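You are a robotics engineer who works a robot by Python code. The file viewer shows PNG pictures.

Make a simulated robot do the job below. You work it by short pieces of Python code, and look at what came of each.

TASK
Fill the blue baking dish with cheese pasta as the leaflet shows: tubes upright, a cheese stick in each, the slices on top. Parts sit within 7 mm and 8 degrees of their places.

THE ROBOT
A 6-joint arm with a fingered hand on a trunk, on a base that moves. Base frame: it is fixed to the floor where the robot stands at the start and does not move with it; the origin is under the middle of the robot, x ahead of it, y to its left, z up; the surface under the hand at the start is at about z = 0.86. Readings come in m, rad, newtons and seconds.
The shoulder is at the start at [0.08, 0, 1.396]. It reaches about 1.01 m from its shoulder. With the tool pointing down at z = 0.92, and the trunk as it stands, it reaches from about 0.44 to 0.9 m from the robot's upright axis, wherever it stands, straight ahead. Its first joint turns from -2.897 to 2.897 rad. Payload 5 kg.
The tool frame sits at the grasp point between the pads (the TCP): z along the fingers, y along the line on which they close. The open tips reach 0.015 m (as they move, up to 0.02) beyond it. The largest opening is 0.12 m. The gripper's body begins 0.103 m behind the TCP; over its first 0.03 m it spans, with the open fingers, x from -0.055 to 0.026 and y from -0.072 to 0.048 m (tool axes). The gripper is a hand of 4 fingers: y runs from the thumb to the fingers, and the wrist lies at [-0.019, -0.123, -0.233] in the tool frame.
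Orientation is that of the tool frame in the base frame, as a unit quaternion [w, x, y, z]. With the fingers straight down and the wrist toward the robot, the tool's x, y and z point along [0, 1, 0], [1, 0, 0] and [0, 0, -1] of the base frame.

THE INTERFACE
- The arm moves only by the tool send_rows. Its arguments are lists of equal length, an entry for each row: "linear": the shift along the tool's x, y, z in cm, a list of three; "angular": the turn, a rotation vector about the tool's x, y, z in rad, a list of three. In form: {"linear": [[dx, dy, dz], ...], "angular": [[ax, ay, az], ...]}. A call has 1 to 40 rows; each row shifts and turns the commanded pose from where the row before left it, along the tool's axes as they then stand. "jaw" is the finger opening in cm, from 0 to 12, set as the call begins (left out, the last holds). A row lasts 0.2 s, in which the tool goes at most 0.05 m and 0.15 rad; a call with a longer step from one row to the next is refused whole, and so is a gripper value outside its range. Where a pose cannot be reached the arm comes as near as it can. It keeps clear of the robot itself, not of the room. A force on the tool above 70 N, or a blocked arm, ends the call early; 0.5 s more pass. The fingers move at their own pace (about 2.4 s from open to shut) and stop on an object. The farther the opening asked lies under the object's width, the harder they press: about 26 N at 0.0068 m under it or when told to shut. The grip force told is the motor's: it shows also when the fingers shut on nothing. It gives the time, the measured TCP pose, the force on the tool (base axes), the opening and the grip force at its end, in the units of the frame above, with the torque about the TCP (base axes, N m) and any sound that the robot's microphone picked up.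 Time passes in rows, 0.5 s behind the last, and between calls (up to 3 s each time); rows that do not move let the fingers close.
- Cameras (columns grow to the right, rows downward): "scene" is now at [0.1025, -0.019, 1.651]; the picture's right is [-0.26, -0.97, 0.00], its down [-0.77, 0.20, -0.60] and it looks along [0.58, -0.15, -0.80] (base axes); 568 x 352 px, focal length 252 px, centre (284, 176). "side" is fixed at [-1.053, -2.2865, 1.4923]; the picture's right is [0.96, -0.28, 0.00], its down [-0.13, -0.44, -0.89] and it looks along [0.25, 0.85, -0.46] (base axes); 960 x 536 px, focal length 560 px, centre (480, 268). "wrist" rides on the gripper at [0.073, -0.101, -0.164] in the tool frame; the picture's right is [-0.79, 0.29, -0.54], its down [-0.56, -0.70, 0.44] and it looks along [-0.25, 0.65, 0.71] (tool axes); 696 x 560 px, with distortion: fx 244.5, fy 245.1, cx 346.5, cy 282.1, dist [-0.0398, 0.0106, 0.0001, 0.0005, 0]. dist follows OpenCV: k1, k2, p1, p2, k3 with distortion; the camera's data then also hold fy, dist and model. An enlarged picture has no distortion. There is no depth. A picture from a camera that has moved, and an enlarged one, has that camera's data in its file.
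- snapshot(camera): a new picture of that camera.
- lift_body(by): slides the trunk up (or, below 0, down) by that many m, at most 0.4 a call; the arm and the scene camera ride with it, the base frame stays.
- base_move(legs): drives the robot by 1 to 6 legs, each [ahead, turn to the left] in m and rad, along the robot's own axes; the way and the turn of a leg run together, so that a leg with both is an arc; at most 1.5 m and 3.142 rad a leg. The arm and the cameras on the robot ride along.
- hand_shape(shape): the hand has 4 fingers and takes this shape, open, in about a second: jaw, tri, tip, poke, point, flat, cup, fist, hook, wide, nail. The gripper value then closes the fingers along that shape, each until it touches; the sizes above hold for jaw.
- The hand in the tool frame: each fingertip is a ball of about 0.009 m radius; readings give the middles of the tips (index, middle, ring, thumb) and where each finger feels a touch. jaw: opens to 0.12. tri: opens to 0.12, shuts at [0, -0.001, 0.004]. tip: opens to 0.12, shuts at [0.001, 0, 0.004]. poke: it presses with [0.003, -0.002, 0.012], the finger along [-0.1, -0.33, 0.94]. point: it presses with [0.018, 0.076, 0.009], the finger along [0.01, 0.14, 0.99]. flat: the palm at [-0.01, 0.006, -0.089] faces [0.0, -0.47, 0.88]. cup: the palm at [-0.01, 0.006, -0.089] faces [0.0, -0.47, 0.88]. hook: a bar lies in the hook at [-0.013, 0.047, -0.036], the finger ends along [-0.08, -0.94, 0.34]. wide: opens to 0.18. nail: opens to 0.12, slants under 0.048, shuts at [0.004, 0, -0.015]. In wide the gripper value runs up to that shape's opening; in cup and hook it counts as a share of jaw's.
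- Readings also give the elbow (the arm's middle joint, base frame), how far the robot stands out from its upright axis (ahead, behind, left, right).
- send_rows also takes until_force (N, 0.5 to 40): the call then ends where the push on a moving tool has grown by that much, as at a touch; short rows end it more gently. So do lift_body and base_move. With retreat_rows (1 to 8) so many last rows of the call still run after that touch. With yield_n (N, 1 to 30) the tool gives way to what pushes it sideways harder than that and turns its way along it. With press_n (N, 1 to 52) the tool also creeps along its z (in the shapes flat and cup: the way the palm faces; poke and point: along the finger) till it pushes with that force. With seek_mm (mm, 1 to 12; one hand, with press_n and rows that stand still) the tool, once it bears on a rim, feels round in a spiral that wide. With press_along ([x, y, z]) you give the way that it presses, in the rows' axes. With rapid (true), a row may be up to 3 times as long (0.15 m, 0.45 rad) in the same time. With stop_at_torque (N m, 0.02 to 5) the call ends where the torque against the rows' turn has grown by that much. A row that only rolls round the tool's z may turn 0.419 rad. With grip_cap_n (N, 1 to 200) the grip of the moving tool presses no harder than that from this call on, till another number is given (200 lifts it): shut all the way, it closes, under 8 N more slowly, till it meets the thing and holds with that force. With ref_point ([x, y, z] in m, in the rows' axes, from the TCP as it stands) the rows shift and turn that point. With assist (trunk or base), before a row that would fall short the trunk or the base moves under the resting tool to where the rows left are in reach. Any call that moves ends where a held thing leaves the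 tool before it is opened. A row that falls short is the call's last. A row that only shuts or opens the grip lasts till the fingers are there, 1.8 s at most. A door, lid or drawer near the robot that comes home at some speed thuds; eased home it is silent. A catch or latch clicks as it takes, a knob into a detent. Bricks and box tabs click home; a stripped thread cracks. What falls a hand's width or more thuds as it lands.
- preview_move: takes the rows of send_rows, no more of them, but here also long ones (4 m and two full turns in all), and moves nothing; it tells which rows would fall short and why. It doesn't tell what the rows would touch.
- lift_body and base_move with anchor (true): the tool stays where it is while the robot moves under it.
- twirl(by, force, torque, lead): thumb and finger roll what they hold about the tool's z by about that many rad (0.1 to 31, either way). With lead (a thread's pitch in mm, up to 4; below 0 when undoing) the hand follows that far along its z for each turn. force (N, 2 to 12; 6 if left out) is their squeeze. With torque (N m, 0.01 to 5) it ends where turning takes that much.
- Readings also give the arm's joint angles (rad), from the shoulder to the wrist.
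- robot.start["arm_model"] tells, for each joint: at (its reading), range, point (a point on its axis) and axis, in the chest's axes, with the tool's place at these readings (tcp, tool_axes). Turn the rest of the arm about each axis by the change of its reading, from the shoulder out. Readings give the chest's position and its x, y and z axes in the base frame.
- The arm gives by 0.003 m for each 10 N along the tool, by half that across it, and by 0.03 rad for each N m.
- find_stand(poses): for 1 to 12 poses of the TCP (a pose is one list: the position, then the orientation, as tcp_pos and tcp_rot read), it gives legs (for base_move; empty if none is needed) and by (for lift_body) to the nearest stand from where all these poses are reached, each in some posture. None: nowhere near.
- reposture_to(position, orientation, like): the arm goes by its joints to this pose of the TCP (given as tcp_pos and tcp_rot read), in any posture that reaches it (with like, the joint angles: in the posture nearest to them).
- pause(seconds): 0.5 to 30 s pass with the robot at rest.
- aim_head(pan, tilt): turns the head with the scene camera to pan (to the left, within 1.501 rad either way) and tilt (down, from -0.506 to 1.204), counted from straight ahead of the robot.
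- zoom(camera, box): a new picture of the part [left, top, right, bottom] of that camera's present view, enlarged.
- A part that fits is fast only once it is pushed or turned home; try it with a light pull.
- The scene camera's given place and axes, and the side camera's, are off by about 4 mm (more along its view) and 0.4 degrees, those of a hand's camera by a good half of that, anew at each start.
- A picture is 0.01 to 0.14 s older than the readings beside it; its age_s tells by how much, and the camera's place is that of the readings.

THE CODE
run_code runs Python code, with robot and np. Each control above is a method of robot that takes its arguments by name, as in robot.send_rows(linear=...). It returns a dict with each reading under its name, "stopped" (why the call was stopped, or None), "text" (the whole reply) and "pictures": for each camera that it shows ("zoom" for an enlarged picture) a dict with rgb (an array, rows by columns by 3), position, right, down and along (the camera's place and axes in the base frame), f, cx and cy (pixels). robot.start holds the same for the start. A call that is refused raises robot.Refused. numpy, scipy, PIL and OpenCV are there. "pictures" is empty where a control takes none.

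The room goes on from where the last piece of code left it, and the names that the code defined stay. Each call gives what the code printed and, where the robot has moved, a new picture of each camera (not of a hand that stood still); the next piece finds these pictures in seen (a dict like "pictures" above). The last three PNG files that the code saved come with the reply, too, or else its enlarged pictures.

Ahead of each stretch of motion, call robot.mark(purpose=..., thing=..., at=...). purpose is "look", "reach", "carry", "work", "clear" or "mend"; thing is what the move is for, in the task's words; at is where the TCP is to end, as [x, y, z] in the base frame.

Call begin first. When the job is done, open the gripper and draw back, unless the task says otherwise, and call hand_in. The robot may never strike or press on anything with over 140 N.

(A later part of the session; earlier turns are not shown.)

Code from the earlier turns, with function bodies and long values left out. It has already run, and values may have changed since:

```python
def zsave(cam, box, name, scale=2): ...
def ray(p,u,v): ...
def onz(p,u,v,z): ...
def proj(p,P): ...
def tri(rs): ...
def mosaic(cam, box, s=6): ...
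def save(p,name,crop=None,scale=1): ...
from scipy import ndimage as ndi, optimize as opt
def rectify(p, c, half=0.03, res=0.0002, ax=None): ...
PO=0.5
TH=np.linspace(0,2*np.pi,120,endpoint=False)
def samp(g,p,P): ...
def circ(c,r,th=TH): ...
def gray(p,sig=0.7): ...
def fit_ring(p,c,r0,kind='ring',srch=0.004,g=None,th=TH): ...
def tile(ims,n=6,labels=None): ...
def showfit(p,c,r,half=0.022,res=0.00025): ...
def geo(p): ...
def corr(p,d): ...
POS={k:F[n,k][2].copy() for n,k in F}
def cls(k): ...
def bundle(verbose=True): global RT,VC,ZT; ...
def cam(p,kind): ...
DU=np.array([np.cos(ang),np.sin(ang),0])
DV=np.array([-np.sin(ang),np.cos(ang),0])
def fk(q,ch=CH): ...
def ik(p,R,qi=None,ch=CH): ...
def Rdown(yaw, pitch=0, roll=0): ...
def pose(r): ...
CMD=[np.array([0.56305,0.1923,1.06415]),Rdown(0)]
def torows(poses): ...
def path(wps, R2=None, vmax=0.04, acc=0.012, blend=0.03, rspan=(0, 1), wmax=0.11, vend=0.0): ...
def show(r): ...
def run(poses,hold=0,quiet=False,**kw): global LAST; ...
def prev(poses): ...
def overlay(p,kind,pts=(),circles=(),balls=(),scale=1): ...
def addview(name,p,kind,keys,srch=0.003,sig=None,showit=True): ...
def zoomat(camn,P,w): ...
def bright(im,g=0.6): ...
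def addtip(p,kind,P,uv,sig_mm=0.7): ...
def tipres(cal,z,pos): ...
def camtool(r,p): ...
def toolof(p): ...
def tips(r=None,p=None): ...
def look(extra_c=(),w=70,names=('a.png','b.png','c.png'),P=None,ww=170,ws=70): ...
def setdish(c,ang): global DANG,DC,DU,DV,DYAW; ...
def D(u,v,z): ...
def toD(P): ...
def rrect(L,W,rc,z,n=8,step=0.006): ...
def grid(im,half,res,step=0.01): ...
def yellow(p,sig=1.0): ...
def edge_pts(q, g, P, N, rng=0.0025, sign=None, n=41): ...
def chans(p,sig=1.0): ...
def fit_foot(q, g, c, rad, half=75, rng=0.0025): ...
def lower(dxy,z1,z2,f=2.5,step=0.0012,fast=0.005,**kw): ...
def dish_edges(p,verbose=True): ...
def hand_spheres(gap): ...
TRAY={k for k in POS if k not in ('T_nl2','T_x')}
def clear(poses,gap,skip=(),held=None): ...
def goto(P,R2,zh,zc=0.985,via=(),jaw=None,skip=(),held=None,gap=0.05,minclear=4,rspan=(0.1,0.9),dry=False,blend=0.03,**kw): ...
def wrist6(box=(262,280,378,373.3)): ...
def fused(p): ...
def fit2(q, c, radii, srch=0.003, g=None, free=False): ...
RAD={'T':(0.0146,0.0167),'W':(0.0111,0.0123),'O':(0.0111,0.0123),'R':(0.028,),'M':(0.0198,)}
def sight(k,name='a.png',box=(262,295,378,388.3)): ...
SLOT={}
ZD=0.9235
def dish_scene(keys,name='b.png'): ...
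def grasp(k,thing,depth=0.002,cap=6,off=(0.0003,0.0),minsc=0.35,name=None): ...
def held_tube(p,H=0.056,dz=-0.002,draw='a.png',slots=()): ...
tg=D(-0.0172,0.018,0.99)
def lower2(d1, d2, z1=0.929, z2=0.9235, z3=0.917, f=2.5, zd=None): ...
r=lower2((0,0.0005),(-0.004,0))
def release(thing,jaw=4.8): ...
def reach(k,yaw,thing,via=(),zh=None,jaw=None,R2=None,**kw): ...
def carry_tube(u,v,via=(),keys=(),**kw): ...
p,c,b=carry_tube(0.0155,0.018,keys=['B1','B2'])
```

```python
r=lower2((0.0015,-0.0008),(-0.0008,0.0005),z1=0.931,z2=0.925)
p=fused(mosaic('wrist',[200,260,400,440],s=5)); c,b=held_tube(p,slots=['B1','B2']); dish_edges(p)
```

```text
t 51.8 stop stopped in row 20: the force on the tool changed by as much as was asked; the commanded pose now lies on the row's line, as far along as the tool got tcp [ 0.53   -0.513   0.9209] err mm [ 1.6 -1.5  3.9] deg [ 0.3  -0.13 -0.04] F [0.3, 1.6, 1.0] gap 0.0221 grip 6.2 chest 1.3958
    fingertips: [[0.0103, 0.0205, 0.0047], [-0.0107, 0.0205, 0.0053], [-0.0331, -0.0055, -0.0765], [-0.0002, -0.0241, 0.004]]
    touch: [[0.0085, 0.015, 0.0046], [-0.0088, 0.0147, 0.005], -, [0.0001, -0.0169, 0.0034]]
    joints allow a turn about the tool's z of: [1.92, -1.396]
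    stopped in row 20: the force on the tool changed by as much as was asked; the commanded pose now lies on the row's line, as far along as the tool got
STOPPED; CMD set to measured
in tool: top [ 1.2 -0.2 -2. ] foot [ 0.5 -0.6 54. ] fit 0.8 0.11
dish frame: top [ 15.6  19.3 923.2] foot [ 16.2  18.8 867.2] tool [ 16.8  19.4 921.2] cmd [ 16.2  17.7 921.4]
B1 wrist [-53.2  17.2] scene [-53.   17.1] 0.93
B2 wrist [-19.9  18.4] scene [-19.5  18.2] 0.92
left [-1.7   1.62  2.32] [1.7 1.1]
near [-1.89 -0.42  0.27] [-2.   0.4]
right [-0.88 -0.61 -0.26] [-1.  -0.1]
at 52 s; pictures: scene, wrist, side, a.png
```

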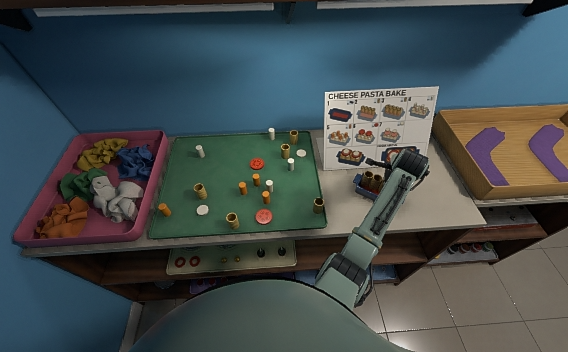

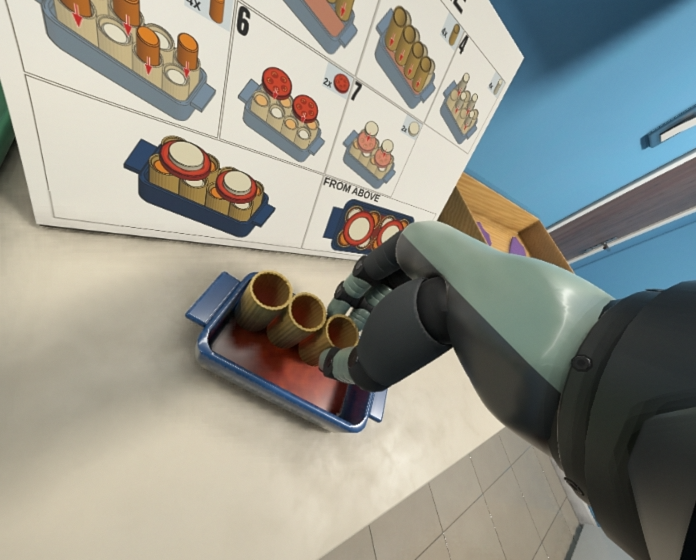

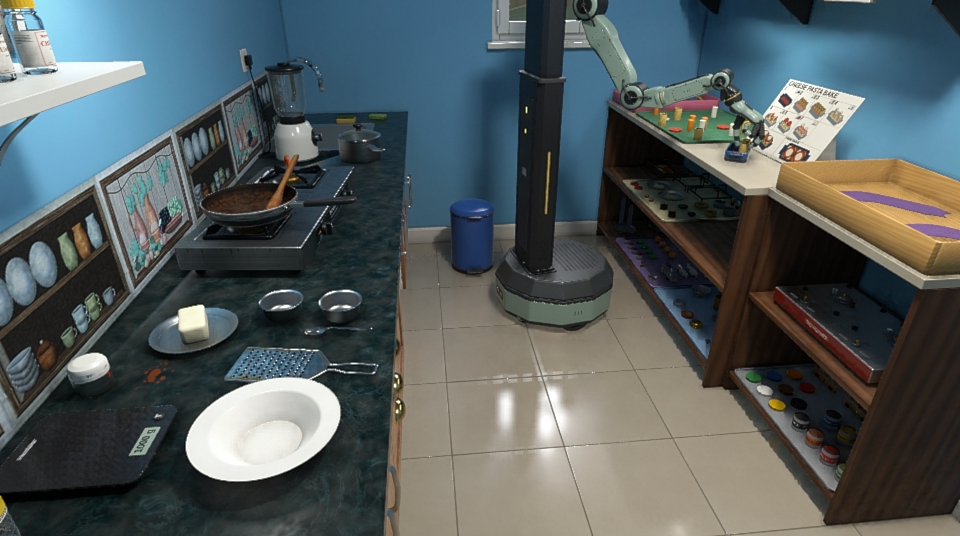

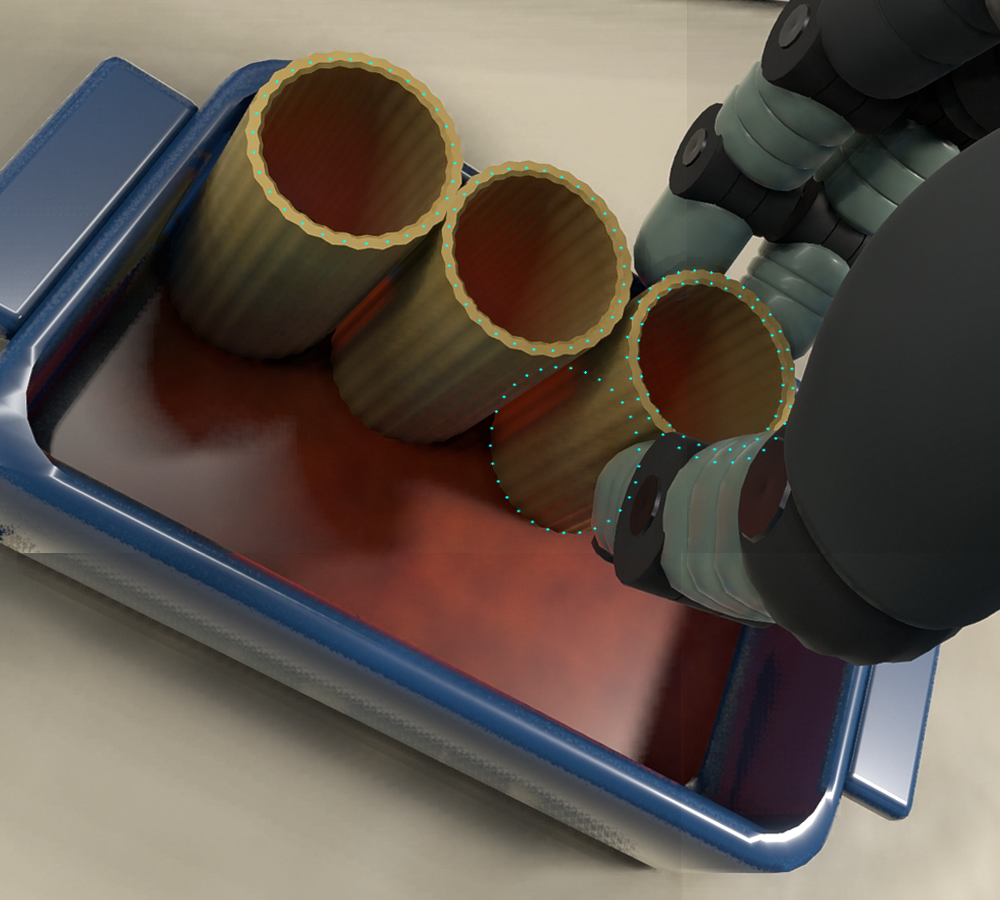

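```python
SLOT['B3']=(0.0162,0.0188)
BIAS=np.array([0.001,-0.0012,-0.001])
release('pasta tube')
reach('T_ml',-30,'pasta tube')
pS=dish_scene(['B1','B2','B3'],None)
save(grid(rectify(cam(pS,'scene'),D(0,0,0.900),(0.11,0.07),0.0002,(DU,-DV)),(0.11,0.07),0.0002),'b.png')
grasp('T_ml','pasta tube',name='c.png')
p,c,b=carry_tube(0.052,0.017,keys=['B1','B2','B3'])
```

```text
20 rows; clearance {'W_m': 54, 'O_f': 55, 'O_b': 55}
B1 [-53.   17.1] 0.86; B2 [-19.4  18.2] 0.87; B3 [16.1 18.3] 0.89; 
T_ml seen off by [0.4 1.  0. ] score 0.94 in tool [ 1.7 -1.1 23.5]
t 60.3 stop None tcp [0.6767 0.1477 0.9209] err mm [ 2.2 -0.8  0.6] deg [-0.1  -0.06 -0.25] F [-0.2, 0.1, 0.4] gap 0.0236 grip 5.7 chest 1.3958
    mean force: [-0.01, -0.01, 0.18]
    fingertips: [[0.0103, 0.0208, 0.0051], [-0.0106, 0.0223, 0.005], [-0.0334, -0.0094, -0.0693], [-0.0001, -0.0244, 0.0036]]
    touch: [[0.0068, 0.0167, 0.0053], [-0.0085, 0.0152, 0.0056], -, [0.0004, -0.0158, 0.0045]]
    joints allow a turn about the tool's z of: [1.047, -2.967]
21 rows; clearance {'M_l': 28, 'O_l': 36, 'W_m': 37}
t 65.1 stop None tcp [ 0.502  -0.5362  0.984 ] err mm [-0.3 -0.2 -1. ] deg [-0.11 -0.04  0.11] F [0.0, 1.0, 0.5] gap 0.0232 grip 5.7 chest 1.3958
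    fingertips: [[0.0103, 0.0208, 0.0051], [-0.0106, 0.0223, 0.005], [-0.0325, -0.0048, -0.0764], [-0.0001, -0.0244, 0.0036]]
    touch: [[0.0065, 0.016, 0.005], [-0.0095, 0.0151, 0.0053], -, [0.0006, -0.017, 0.0034]]
    joints allow a turn about the tool's z of: [2.094, -1.571]
in tool: top [ 0.3  0.2 -2. ] foot [-0.7 -0.7 54. ] fit 0.7 0.09
dish frame: top [ 51.8  17.6 986.4] foot [ 52.7  16.8 930.4] tool [ 52.1  17.4 984.4] cmd [ 52.  17. 985.]
B1 wrist [-52.9  18.1] scene [-53.   17.1] 0.73
B2 wrist [-19.6  19.2] scene [-19.4  18.2] 0.94
B3 wrist [15.6 19.3] scene [16.1 18.3] 0.95
near [0.66 0.75 1.13] [0.9 1.1]
right [-1.76 -1.11 -0.81] [-1.3 -0.7]
at 65 s; pictures: scene, wrist, side, b.png, c.png, a.png
```

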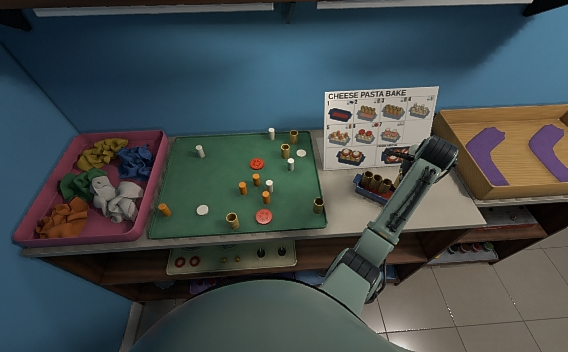

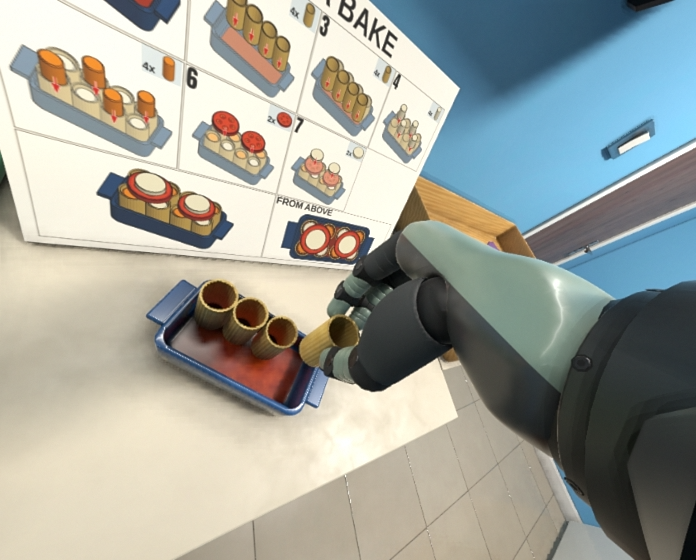

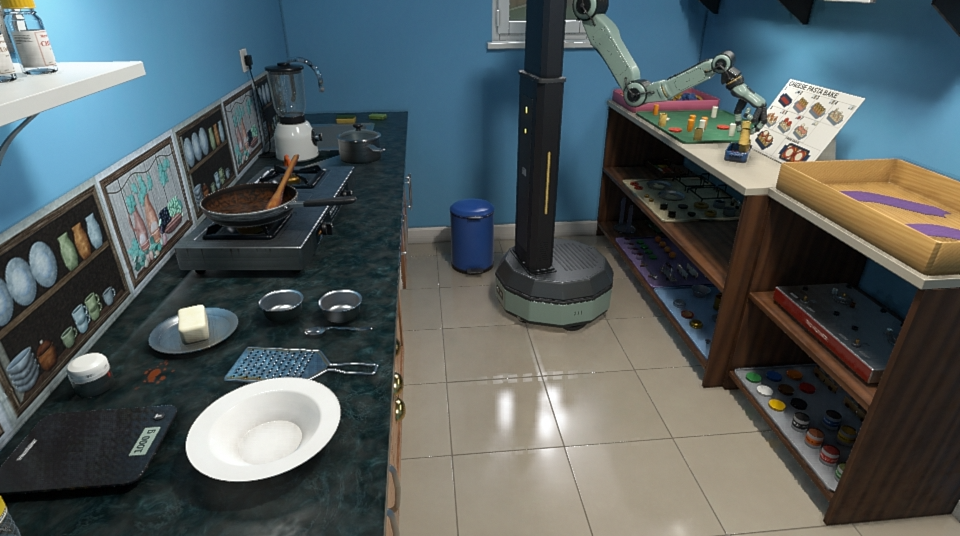

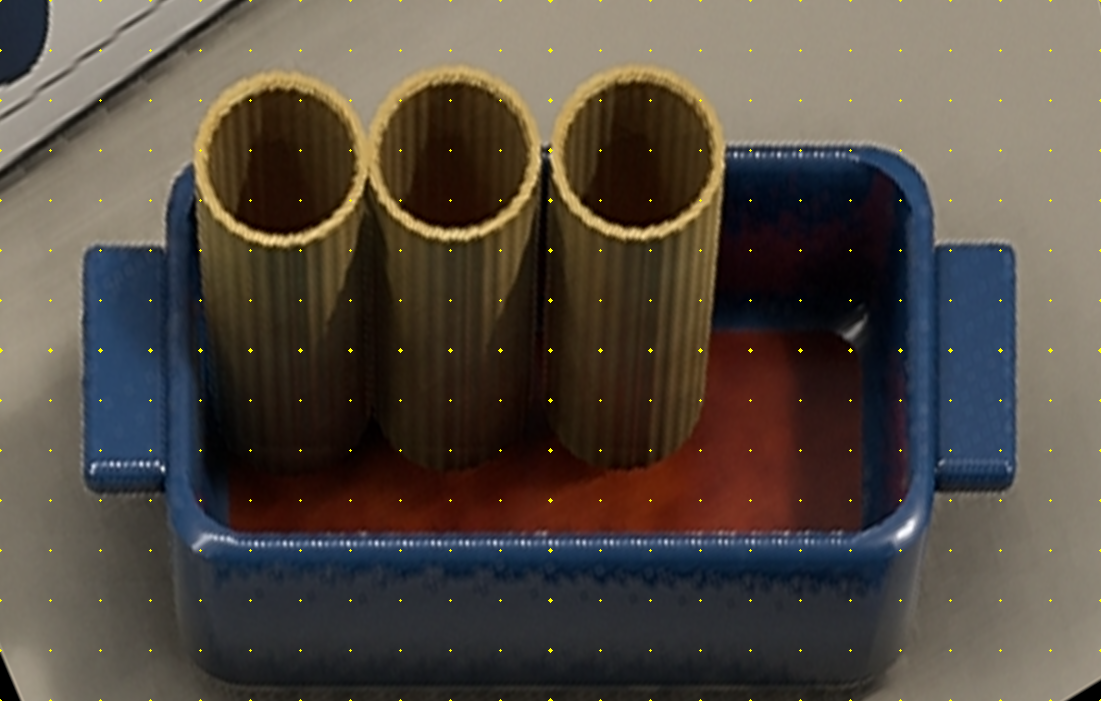

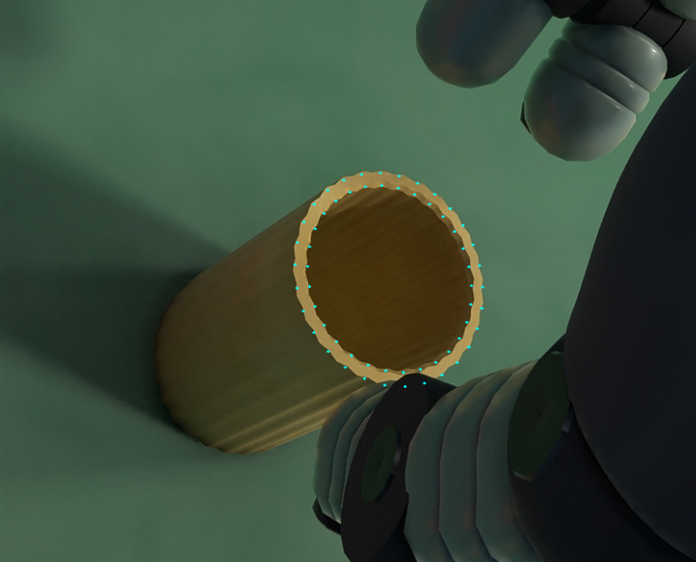

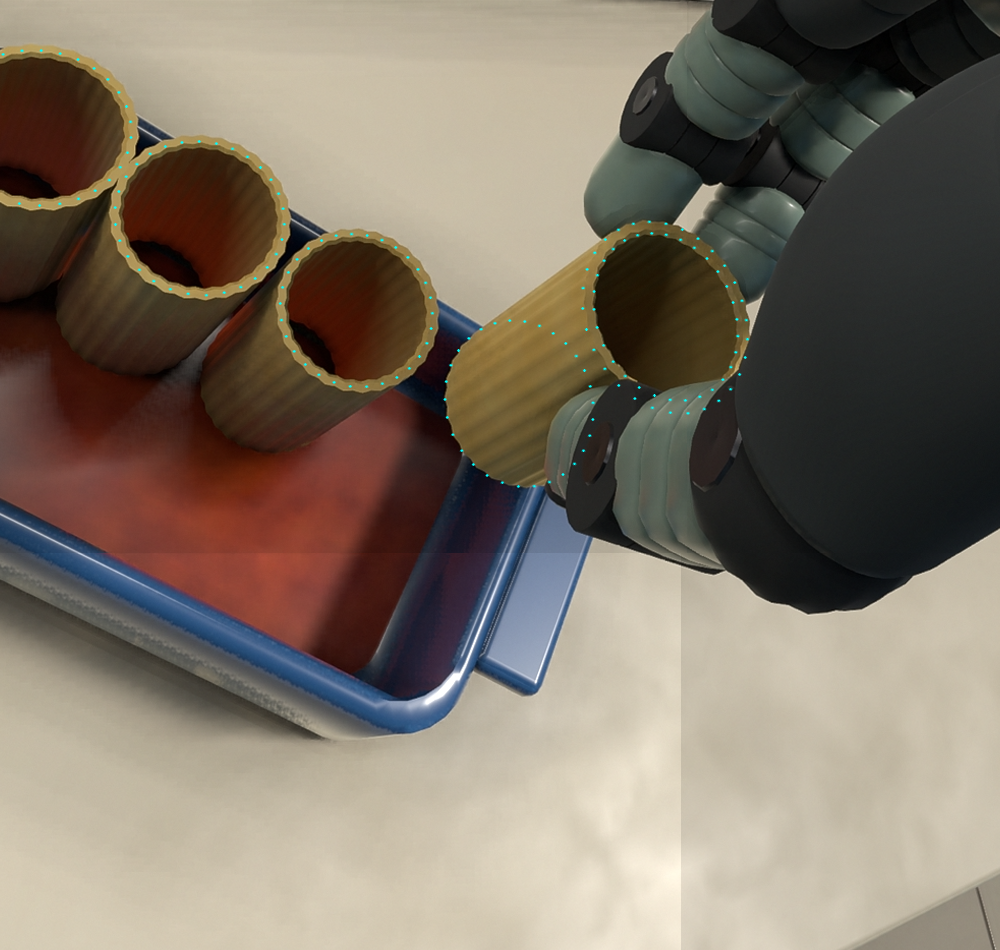

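```python
r=lower2((-0.0012,0.0014),(0,0.0009),z1=0.931,z2=0.925)
p=fused(mosaic('wrist',[180,250,380,430],s=5)); c,b=held_tube(p,slots=['B2','B3']); dish_edges(p)
```

```text
t 68.7 stop stopped in row 16: the force on the tool changed by as much as was asked; the commanded pose now lies on the row's line, as far along as the tool got tcp [ 0.5054 -0.5362  0.9242] err mm [0.7 0.6 7.2] deg [-0.11 -0.04  0.01] F [0.4, 0.4, -0.1] gap 0.0232 grip 6.5 chest 1.3958
    fingertips: [[0.0103, 0.0208, 0.0051], [-0.0106, 0.0223, 0.005], [-0.0325, -0.0048, -0.0764], [-0.0001, -0.0244, 0.0036]]
    touch: [[0.0066, 0.0163, 0.0048], [-0.0093, 0.0141, 0.0035], -, [0.0011, -0.0165, 0.0046]]
    joints allow a turn about the tool's z of: [1.92, -1.396]
    stopped in row 16: the force on the tool changed by as much as was asked; the commanded pose now lies on the row's line, as far along as the tool got
STOPPED; CMD set to measured
in tool: top [ 0.4  0.6 -2. ] foot [-1.2 -1.3 54. ] fit 0.71 0.11
dish frame: top [ 50.2  20.6 926.6] foot [ 51.8  18.8 870.6] tool [ 50.6  20.  924.6] cmd [ 50.8  19.3 924.7]
B2 wrist [-20.2  18.9] scene [-19.4  18.2] 0.93
B3 wrist [15.1 19. ] scene [16.1 18.3] 0.93
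left [-2.34  0.41  2.15] [-2.4 -1.3]
near [-1.17  0.23  0.77] [0.8 0.8]
right [-2.27 -1.63 -1.16] [-1.8 -0.9]
at 69 s; pictures: scene, wrist, side, a.png
```

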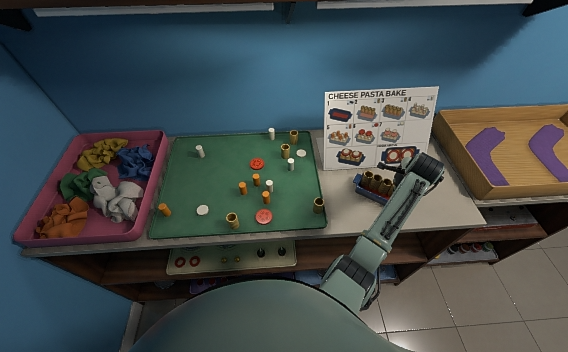

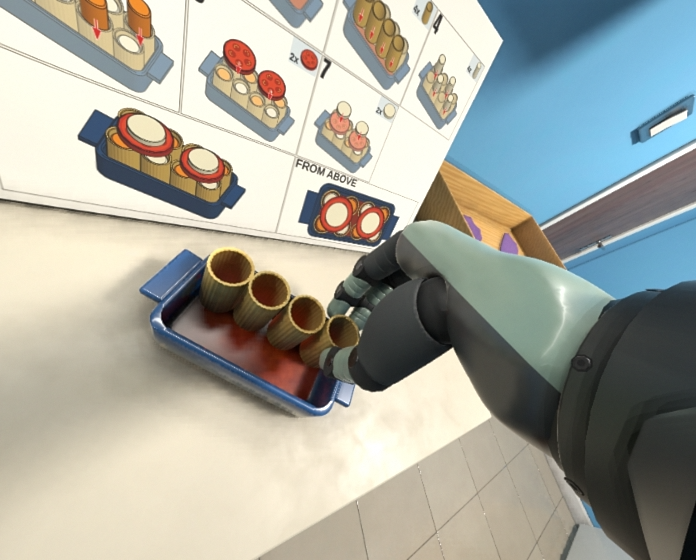

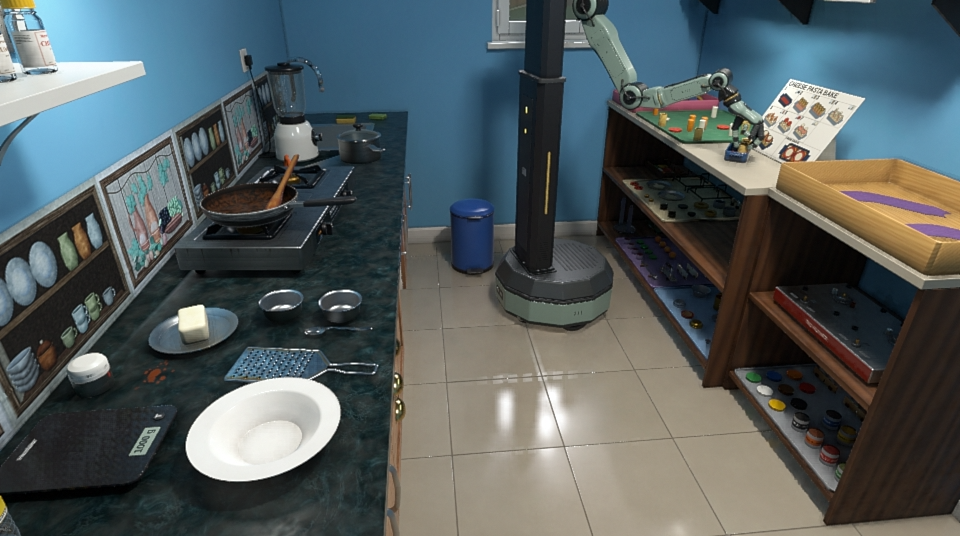

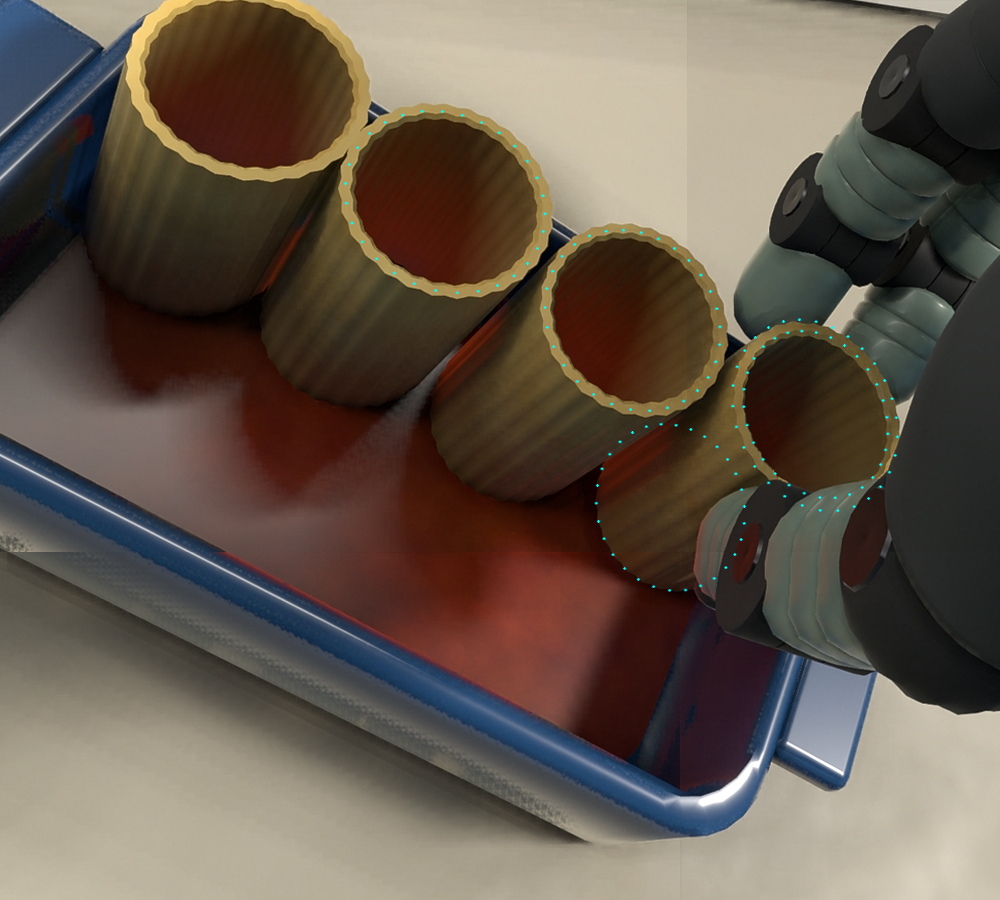

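```python
SLOT['B4']=(0.052,0.0185)
release('pasta tube')
reach('T_nm',-30,'pasta tube')
pS=dish_scene(['B1','B2','B3','B4'],None)
save(grid(rectify(cam(pS,'scene'),D(0,0,ZD),(0.11,0.07),0.0002,(DU,-DV)),(0.11,0.07),0.0002),'b.png')
zd=zoomat('side',D(0,0,0.9),60); save(overlay(zd,'side',circles=[(D(*SLOT[k],ZD),RT) for k in SLOT]),'a.png')
res=sight('T_nm','c.png')
```

```text
18 rows; clearance {'T_nr': 50, 'O_f': 58, 'O_l': 69}
B1 [-52.9  17.1] 0.86; B2 [-19.4  18.2] 0.87; B3 [16.2 18.3] 0.9; B4 [51.7 17.4] 0.89; 
T_nm seen off by [-0.7  0.   0. ] score 0.91 in tool [-0.  -1.6 23.3]
at 74 s; pictures: scene, wrist, side, b.png, a.png, c.png
```

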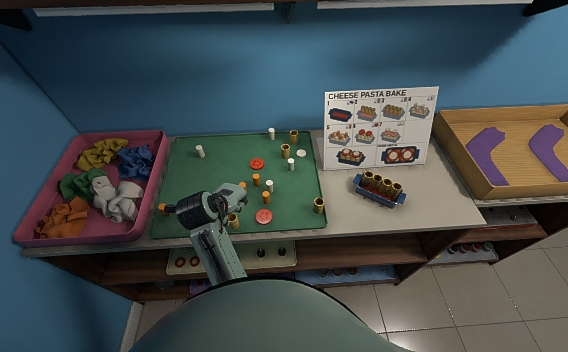

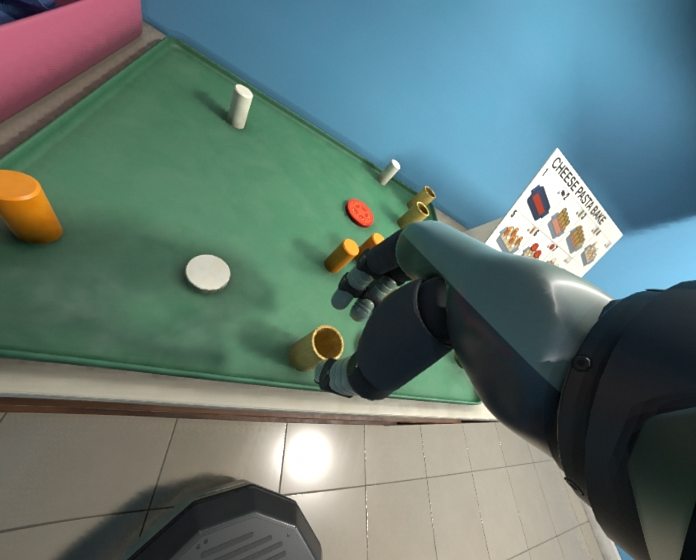

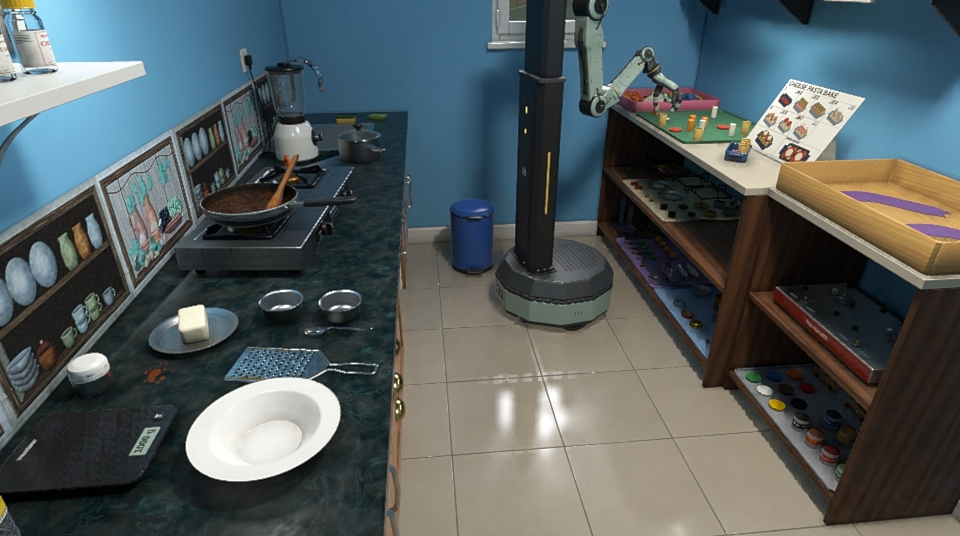

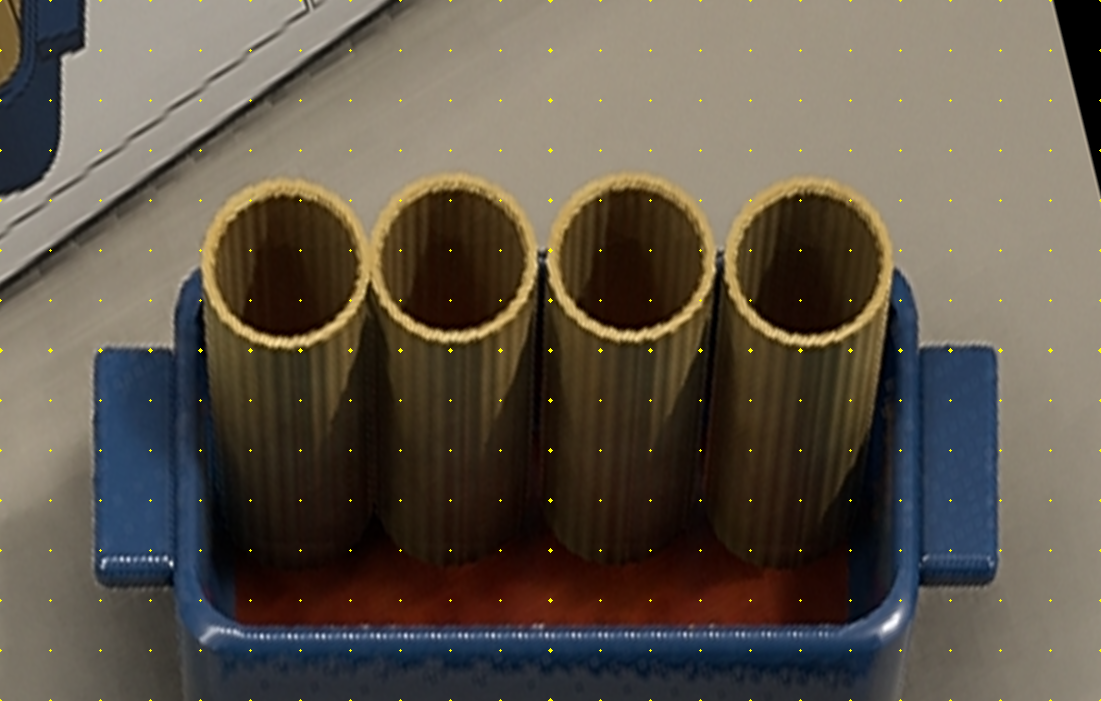

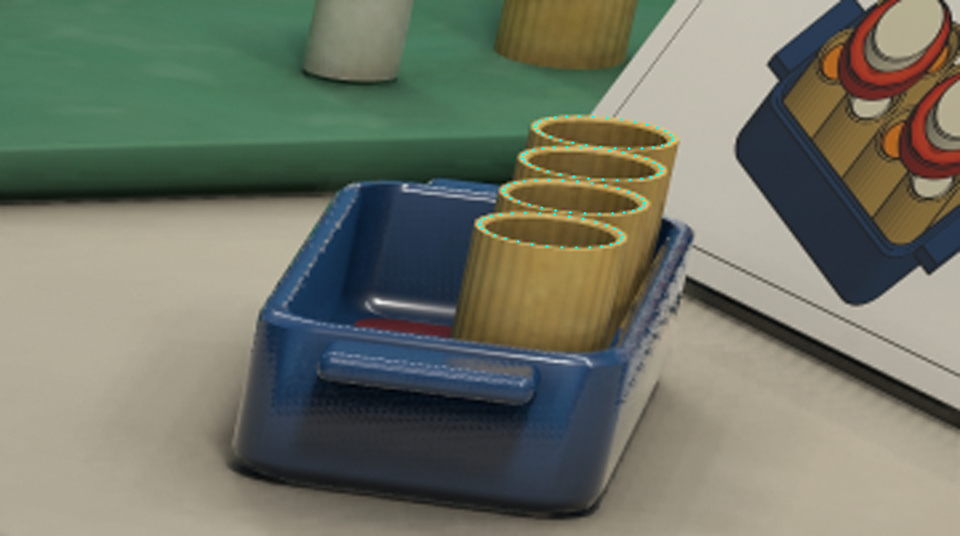

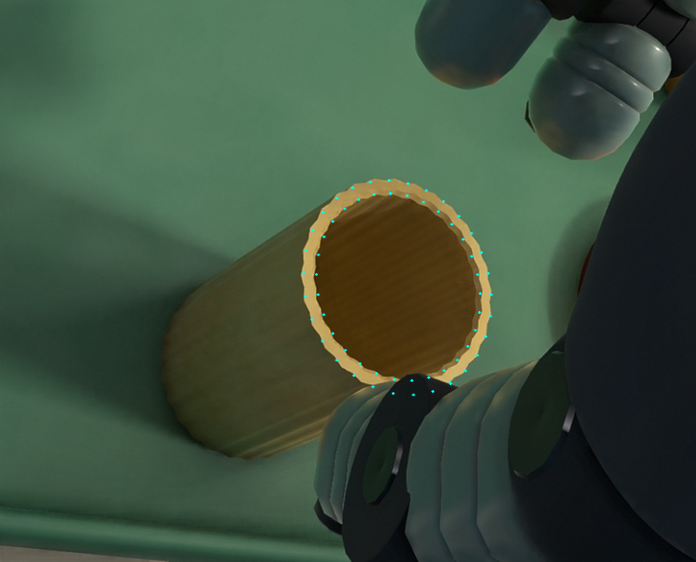

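```python
def carry_tube(u,v,via=(),keys=(),dz=-0.0007,R2=None,**kw):
    tg=D(u,v,0.99); robot.mark(purpose='carry',thing='pasta tube',at=D(u,v,0.941).tolist())
    r=goto(tg,Rdown(DYAW) if R2 is None else R2,0.988,zc=1.012,held=(0.017,0.04),gap=0.028,via=via,**kw); show(r)
    return meas_tube(keys,dz)
def meas_tube(keys,dz=-0.0007):
    p=fused(mosaic('wrist',[220,250,420,440],s=5)); c,b=held_tube(p,slots=keys,dz=dz)
    zd=zoomat('side',(c+D(0,0,0.9))/2,60); save(overlay(zd,'side',circles=[(c,RT),(b,0.0167)]+[(D(*SLOT[k],ZD),RT) for k in keys]),'b.png')
    return p,c,b
grasp('T_nm','pasta tube',depth=0.0007)
p,c,b=carry_tube(-0.0523,-0.018,keys=['B1','B2']); dish_edges(p)
```

```text
T_nm seen off by [-0.7  0.   0. ] score 0.91 in tool [-0.  -1.6 23.3]
t 76.8 stop None tcp [0.5283 0.0491 0.9196] err mm [ 2.7 -0.2 -2.2] deg [-0.02  0.26  0.  ] F [0.0, 0.2, 0.4] gap 0.0228 grip 3.9 chest 1.3958
    mean force: [-0.08, 0.12, -0.04]
    fingertips: [[0.0121, 0.0195, 0.0056], [-0.0106, 0.0223, 0.0047], [-0.0331, -0.0078, -0.0673], [-0.0013, -0.0242, 0.0035]]
    touch: [[0.0087, 0.0146, 0.0059], [-0.0074, 0.015, 0.0041], -, [-0.0012, -0.0158, 0.0044]]
    joints allow a turn about the tool's z of: [0.524, -1.92]
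16 rows; clearance {'T_nr': 35, 'O_f': 55, 'R_f': 61}
t 80.5 stop None tcp [ 0.5514 -0.4398  0.9872] err mm [-1.3 -1.6 -0.8] deg [-0.11 -0.04 -0.04] F [0.4, -0.8, 0.1] gap 0.0219 grip 5.9 chest 1.3958
    fingertips: [[0.0121, 0.0195, 0.0056], [-0.0117, 0.0213, 0.0043], [-0.0334, -0.0051, -0.0766], [-0.0013, -0.0242, 0.0035]]
    touch: [[0.0084, 0.0135, 0.0059], [-0.0075, 0.0151, 0.0038], -, [-0.0007, -0.016, 0.0038]]
    joints allow a turn about the tool's z of: [1.571, -2.094]
in tool: top [ 0.4 -0.6 -0.7] foot [-1.3 -0.7 55.3] fit 0.68 0.1
dish frame: top [-51.4 -17.9 988.2] foot [-49.8 -17.8 932.2] tool [-51.  -17.2 987.5] cmd [-52.3 -18.  988. ]
B1 wrist [-54.6  16.7] scene [-52.9  17.1] 0.62
B2 wrist [-17.9  24.3] scene [-19.4  18.2] 0.4
left [-2.08 -2.02 -1.13] [-2.1  0. ]
near [-1.14 -1.1  -0.46] [-1.1 -0.3]
right [-2.85 -2.52 -2.11] [-2.6 -3. ]
at 81 s; pictures: scene, wrist, side, a.png, b.png
```

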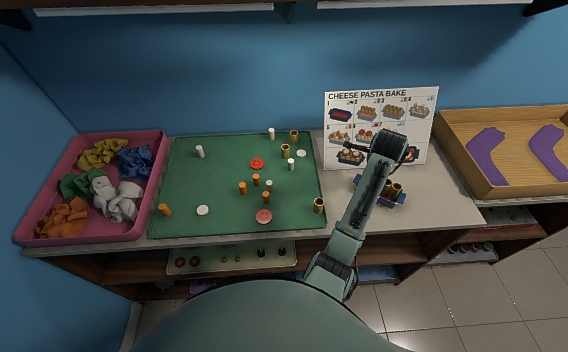

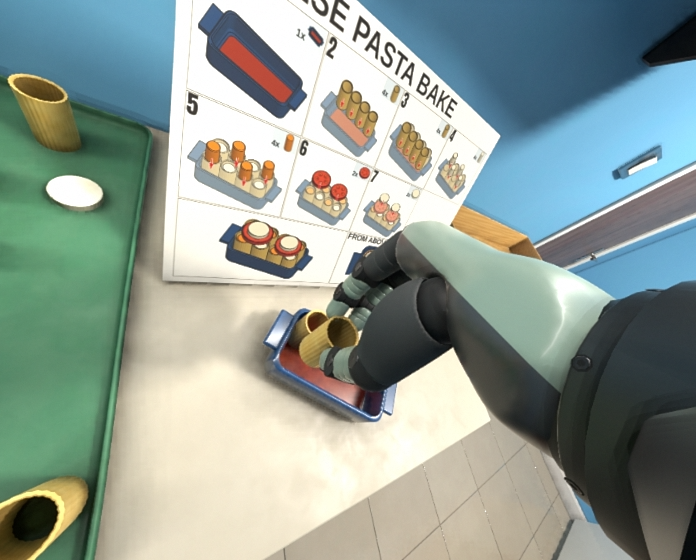

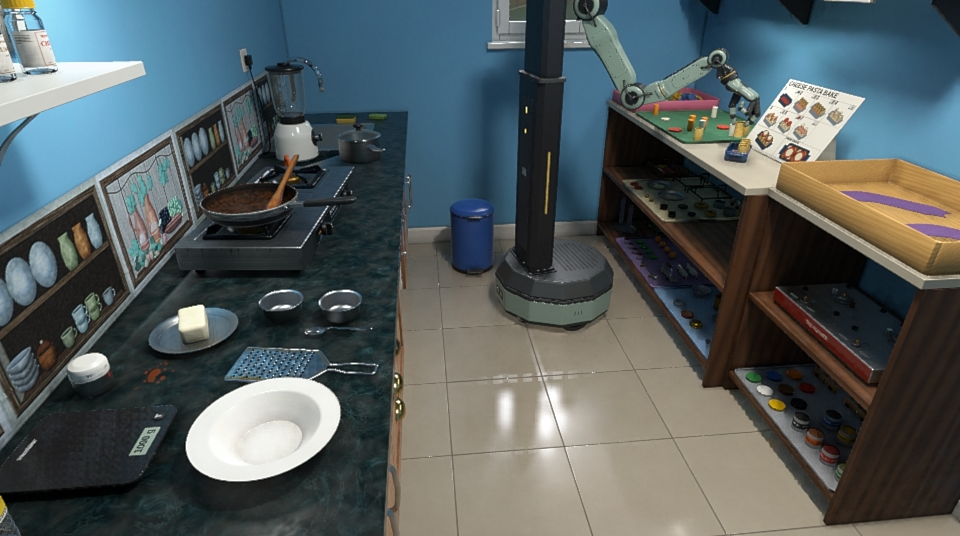

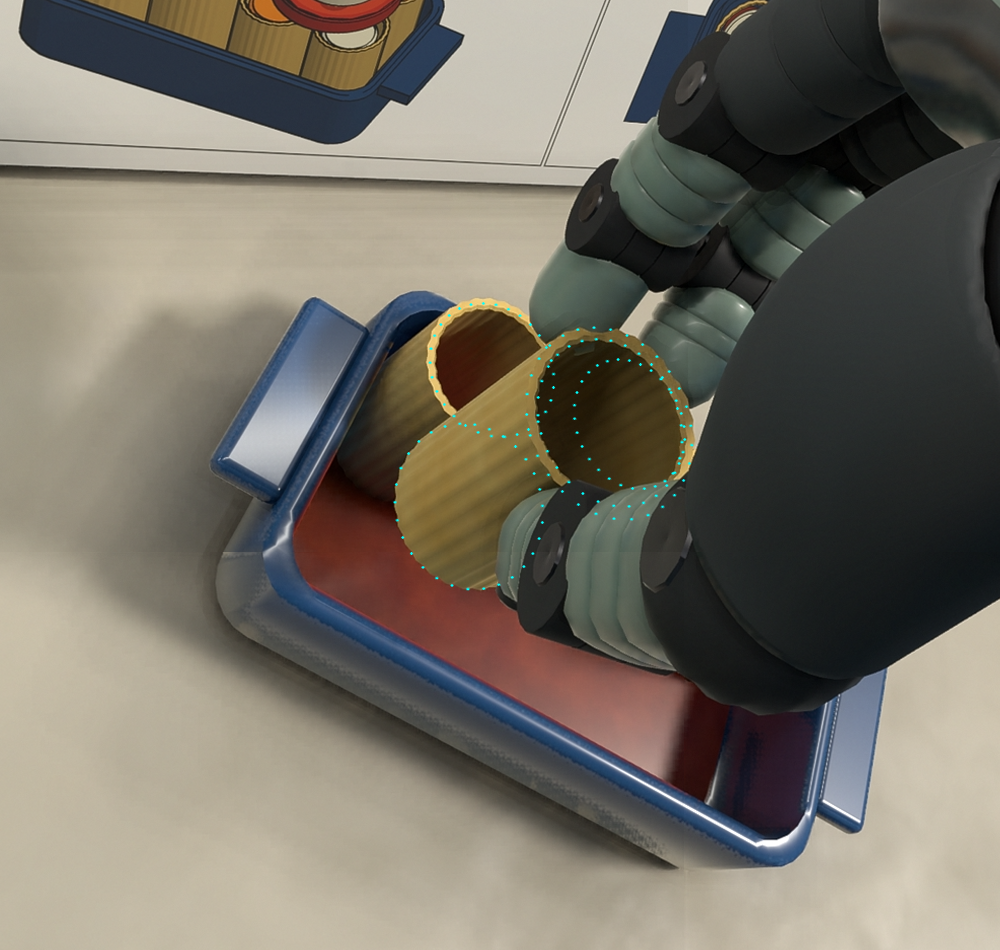

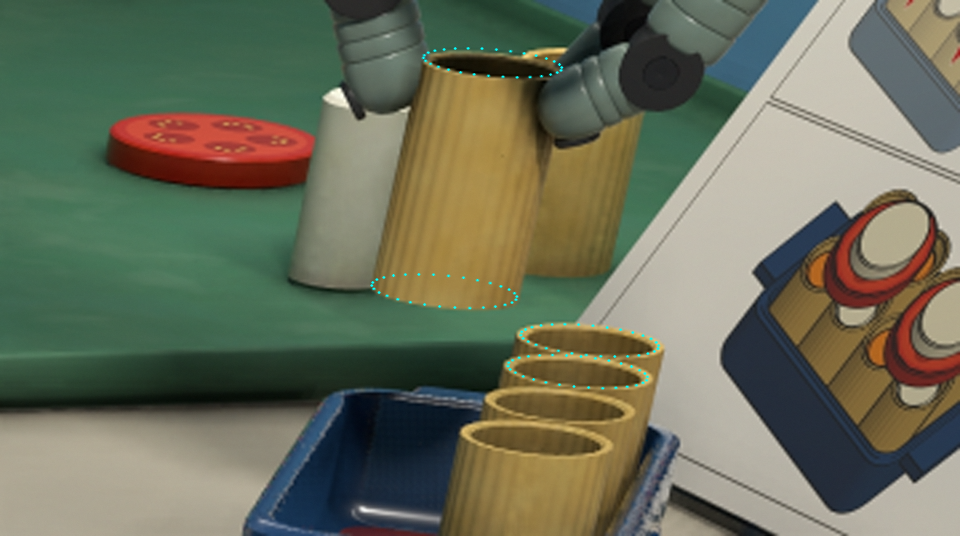

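```python
def lower3(d1,z=0.941,f=2.5,d2=(0,0)):
    p=CMD[0].copy(); R=CMD[1]; a=p+DU*d1[0]+DV*d1[1]; ps=[]
    ps.append((np.r_[a[:2],p[2]-0.002],R))
    z0=p[2]-0.002; n=int(np.ceil((z0-z-0.002)/0.005))
    for i in range(1,n+1):
        u=max(0,(i-(n-3))/3); ps.append((np.r_[(a+u*(DU*d2[0]+DV*d2[1]))[:2],z0+(z+0.002-z0)*i/n],R))
    ps.append((np.r_[ps[-1][0][:2],z],R))
    r=run(ps,until_force=f)
    if r['stopped']:
        z=CMD[0][2]+0.0005; zz=np.array([x[0][2] for x in ps])[::-1]
        CMD[1]=R; CMD[0]=np.array([np.interp(z,zz,[x[0][j] for x in ps][::-1]) for j in (0,1)]+[z])
    return r
r=lower3((-0.0035,-0.001))
p,c,b=meas_tube(['B1']); dish_edges(p)
```

```text
t 83.1 stop None tcp [ 0.5569 -0.4358  0.941 ] err mm [ 2.4 -0.8  0. ] deg [-0.11 -0.04 -0.04] F [-0.1, -0.2, -0.6] gap 0.0218 grip 6.0 chest 1.3958
    fingertips: [[0.0121, 0.0195, 0.0056], [-0.0117, 0.0213, 0.0043], [-0.0332, -0.005, -0.0777], [-0.0001, -0.0239, 0.004]]
    touch: [[0.0092, 0.0131, 0.006], [-0.0067, 0.0149, 0.0045], -, [-0.0004, -0.0154, 0.004]]
    joints allow a turn about the tool's z of: [2.094, -1.92]
in tool: top [ 0.7 -0.7 -0.7] foot [ 1.2 -1.8 55.3] fit 0.66 0.38
dish frame: top [-57.  -18.3 941.4] foot [-57.4 -19.3 885.4] tool [-56.3 -17.5 940.7] cmd [-55.8 -19.  941. ]
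B1 wrist [-53.4  20.9] scene [-52.9  17.1] 0.33
left [-1.14 -0.98  0.02] [-0.8  0.6]
near [-1.35 -0.13  0.6 ] [0.  0.6]
right [-1.83 -1.33 -1.07] [-1.6 -2. ]
at 83 s; pictures: scene, wrist, side, a.png, b.png
```

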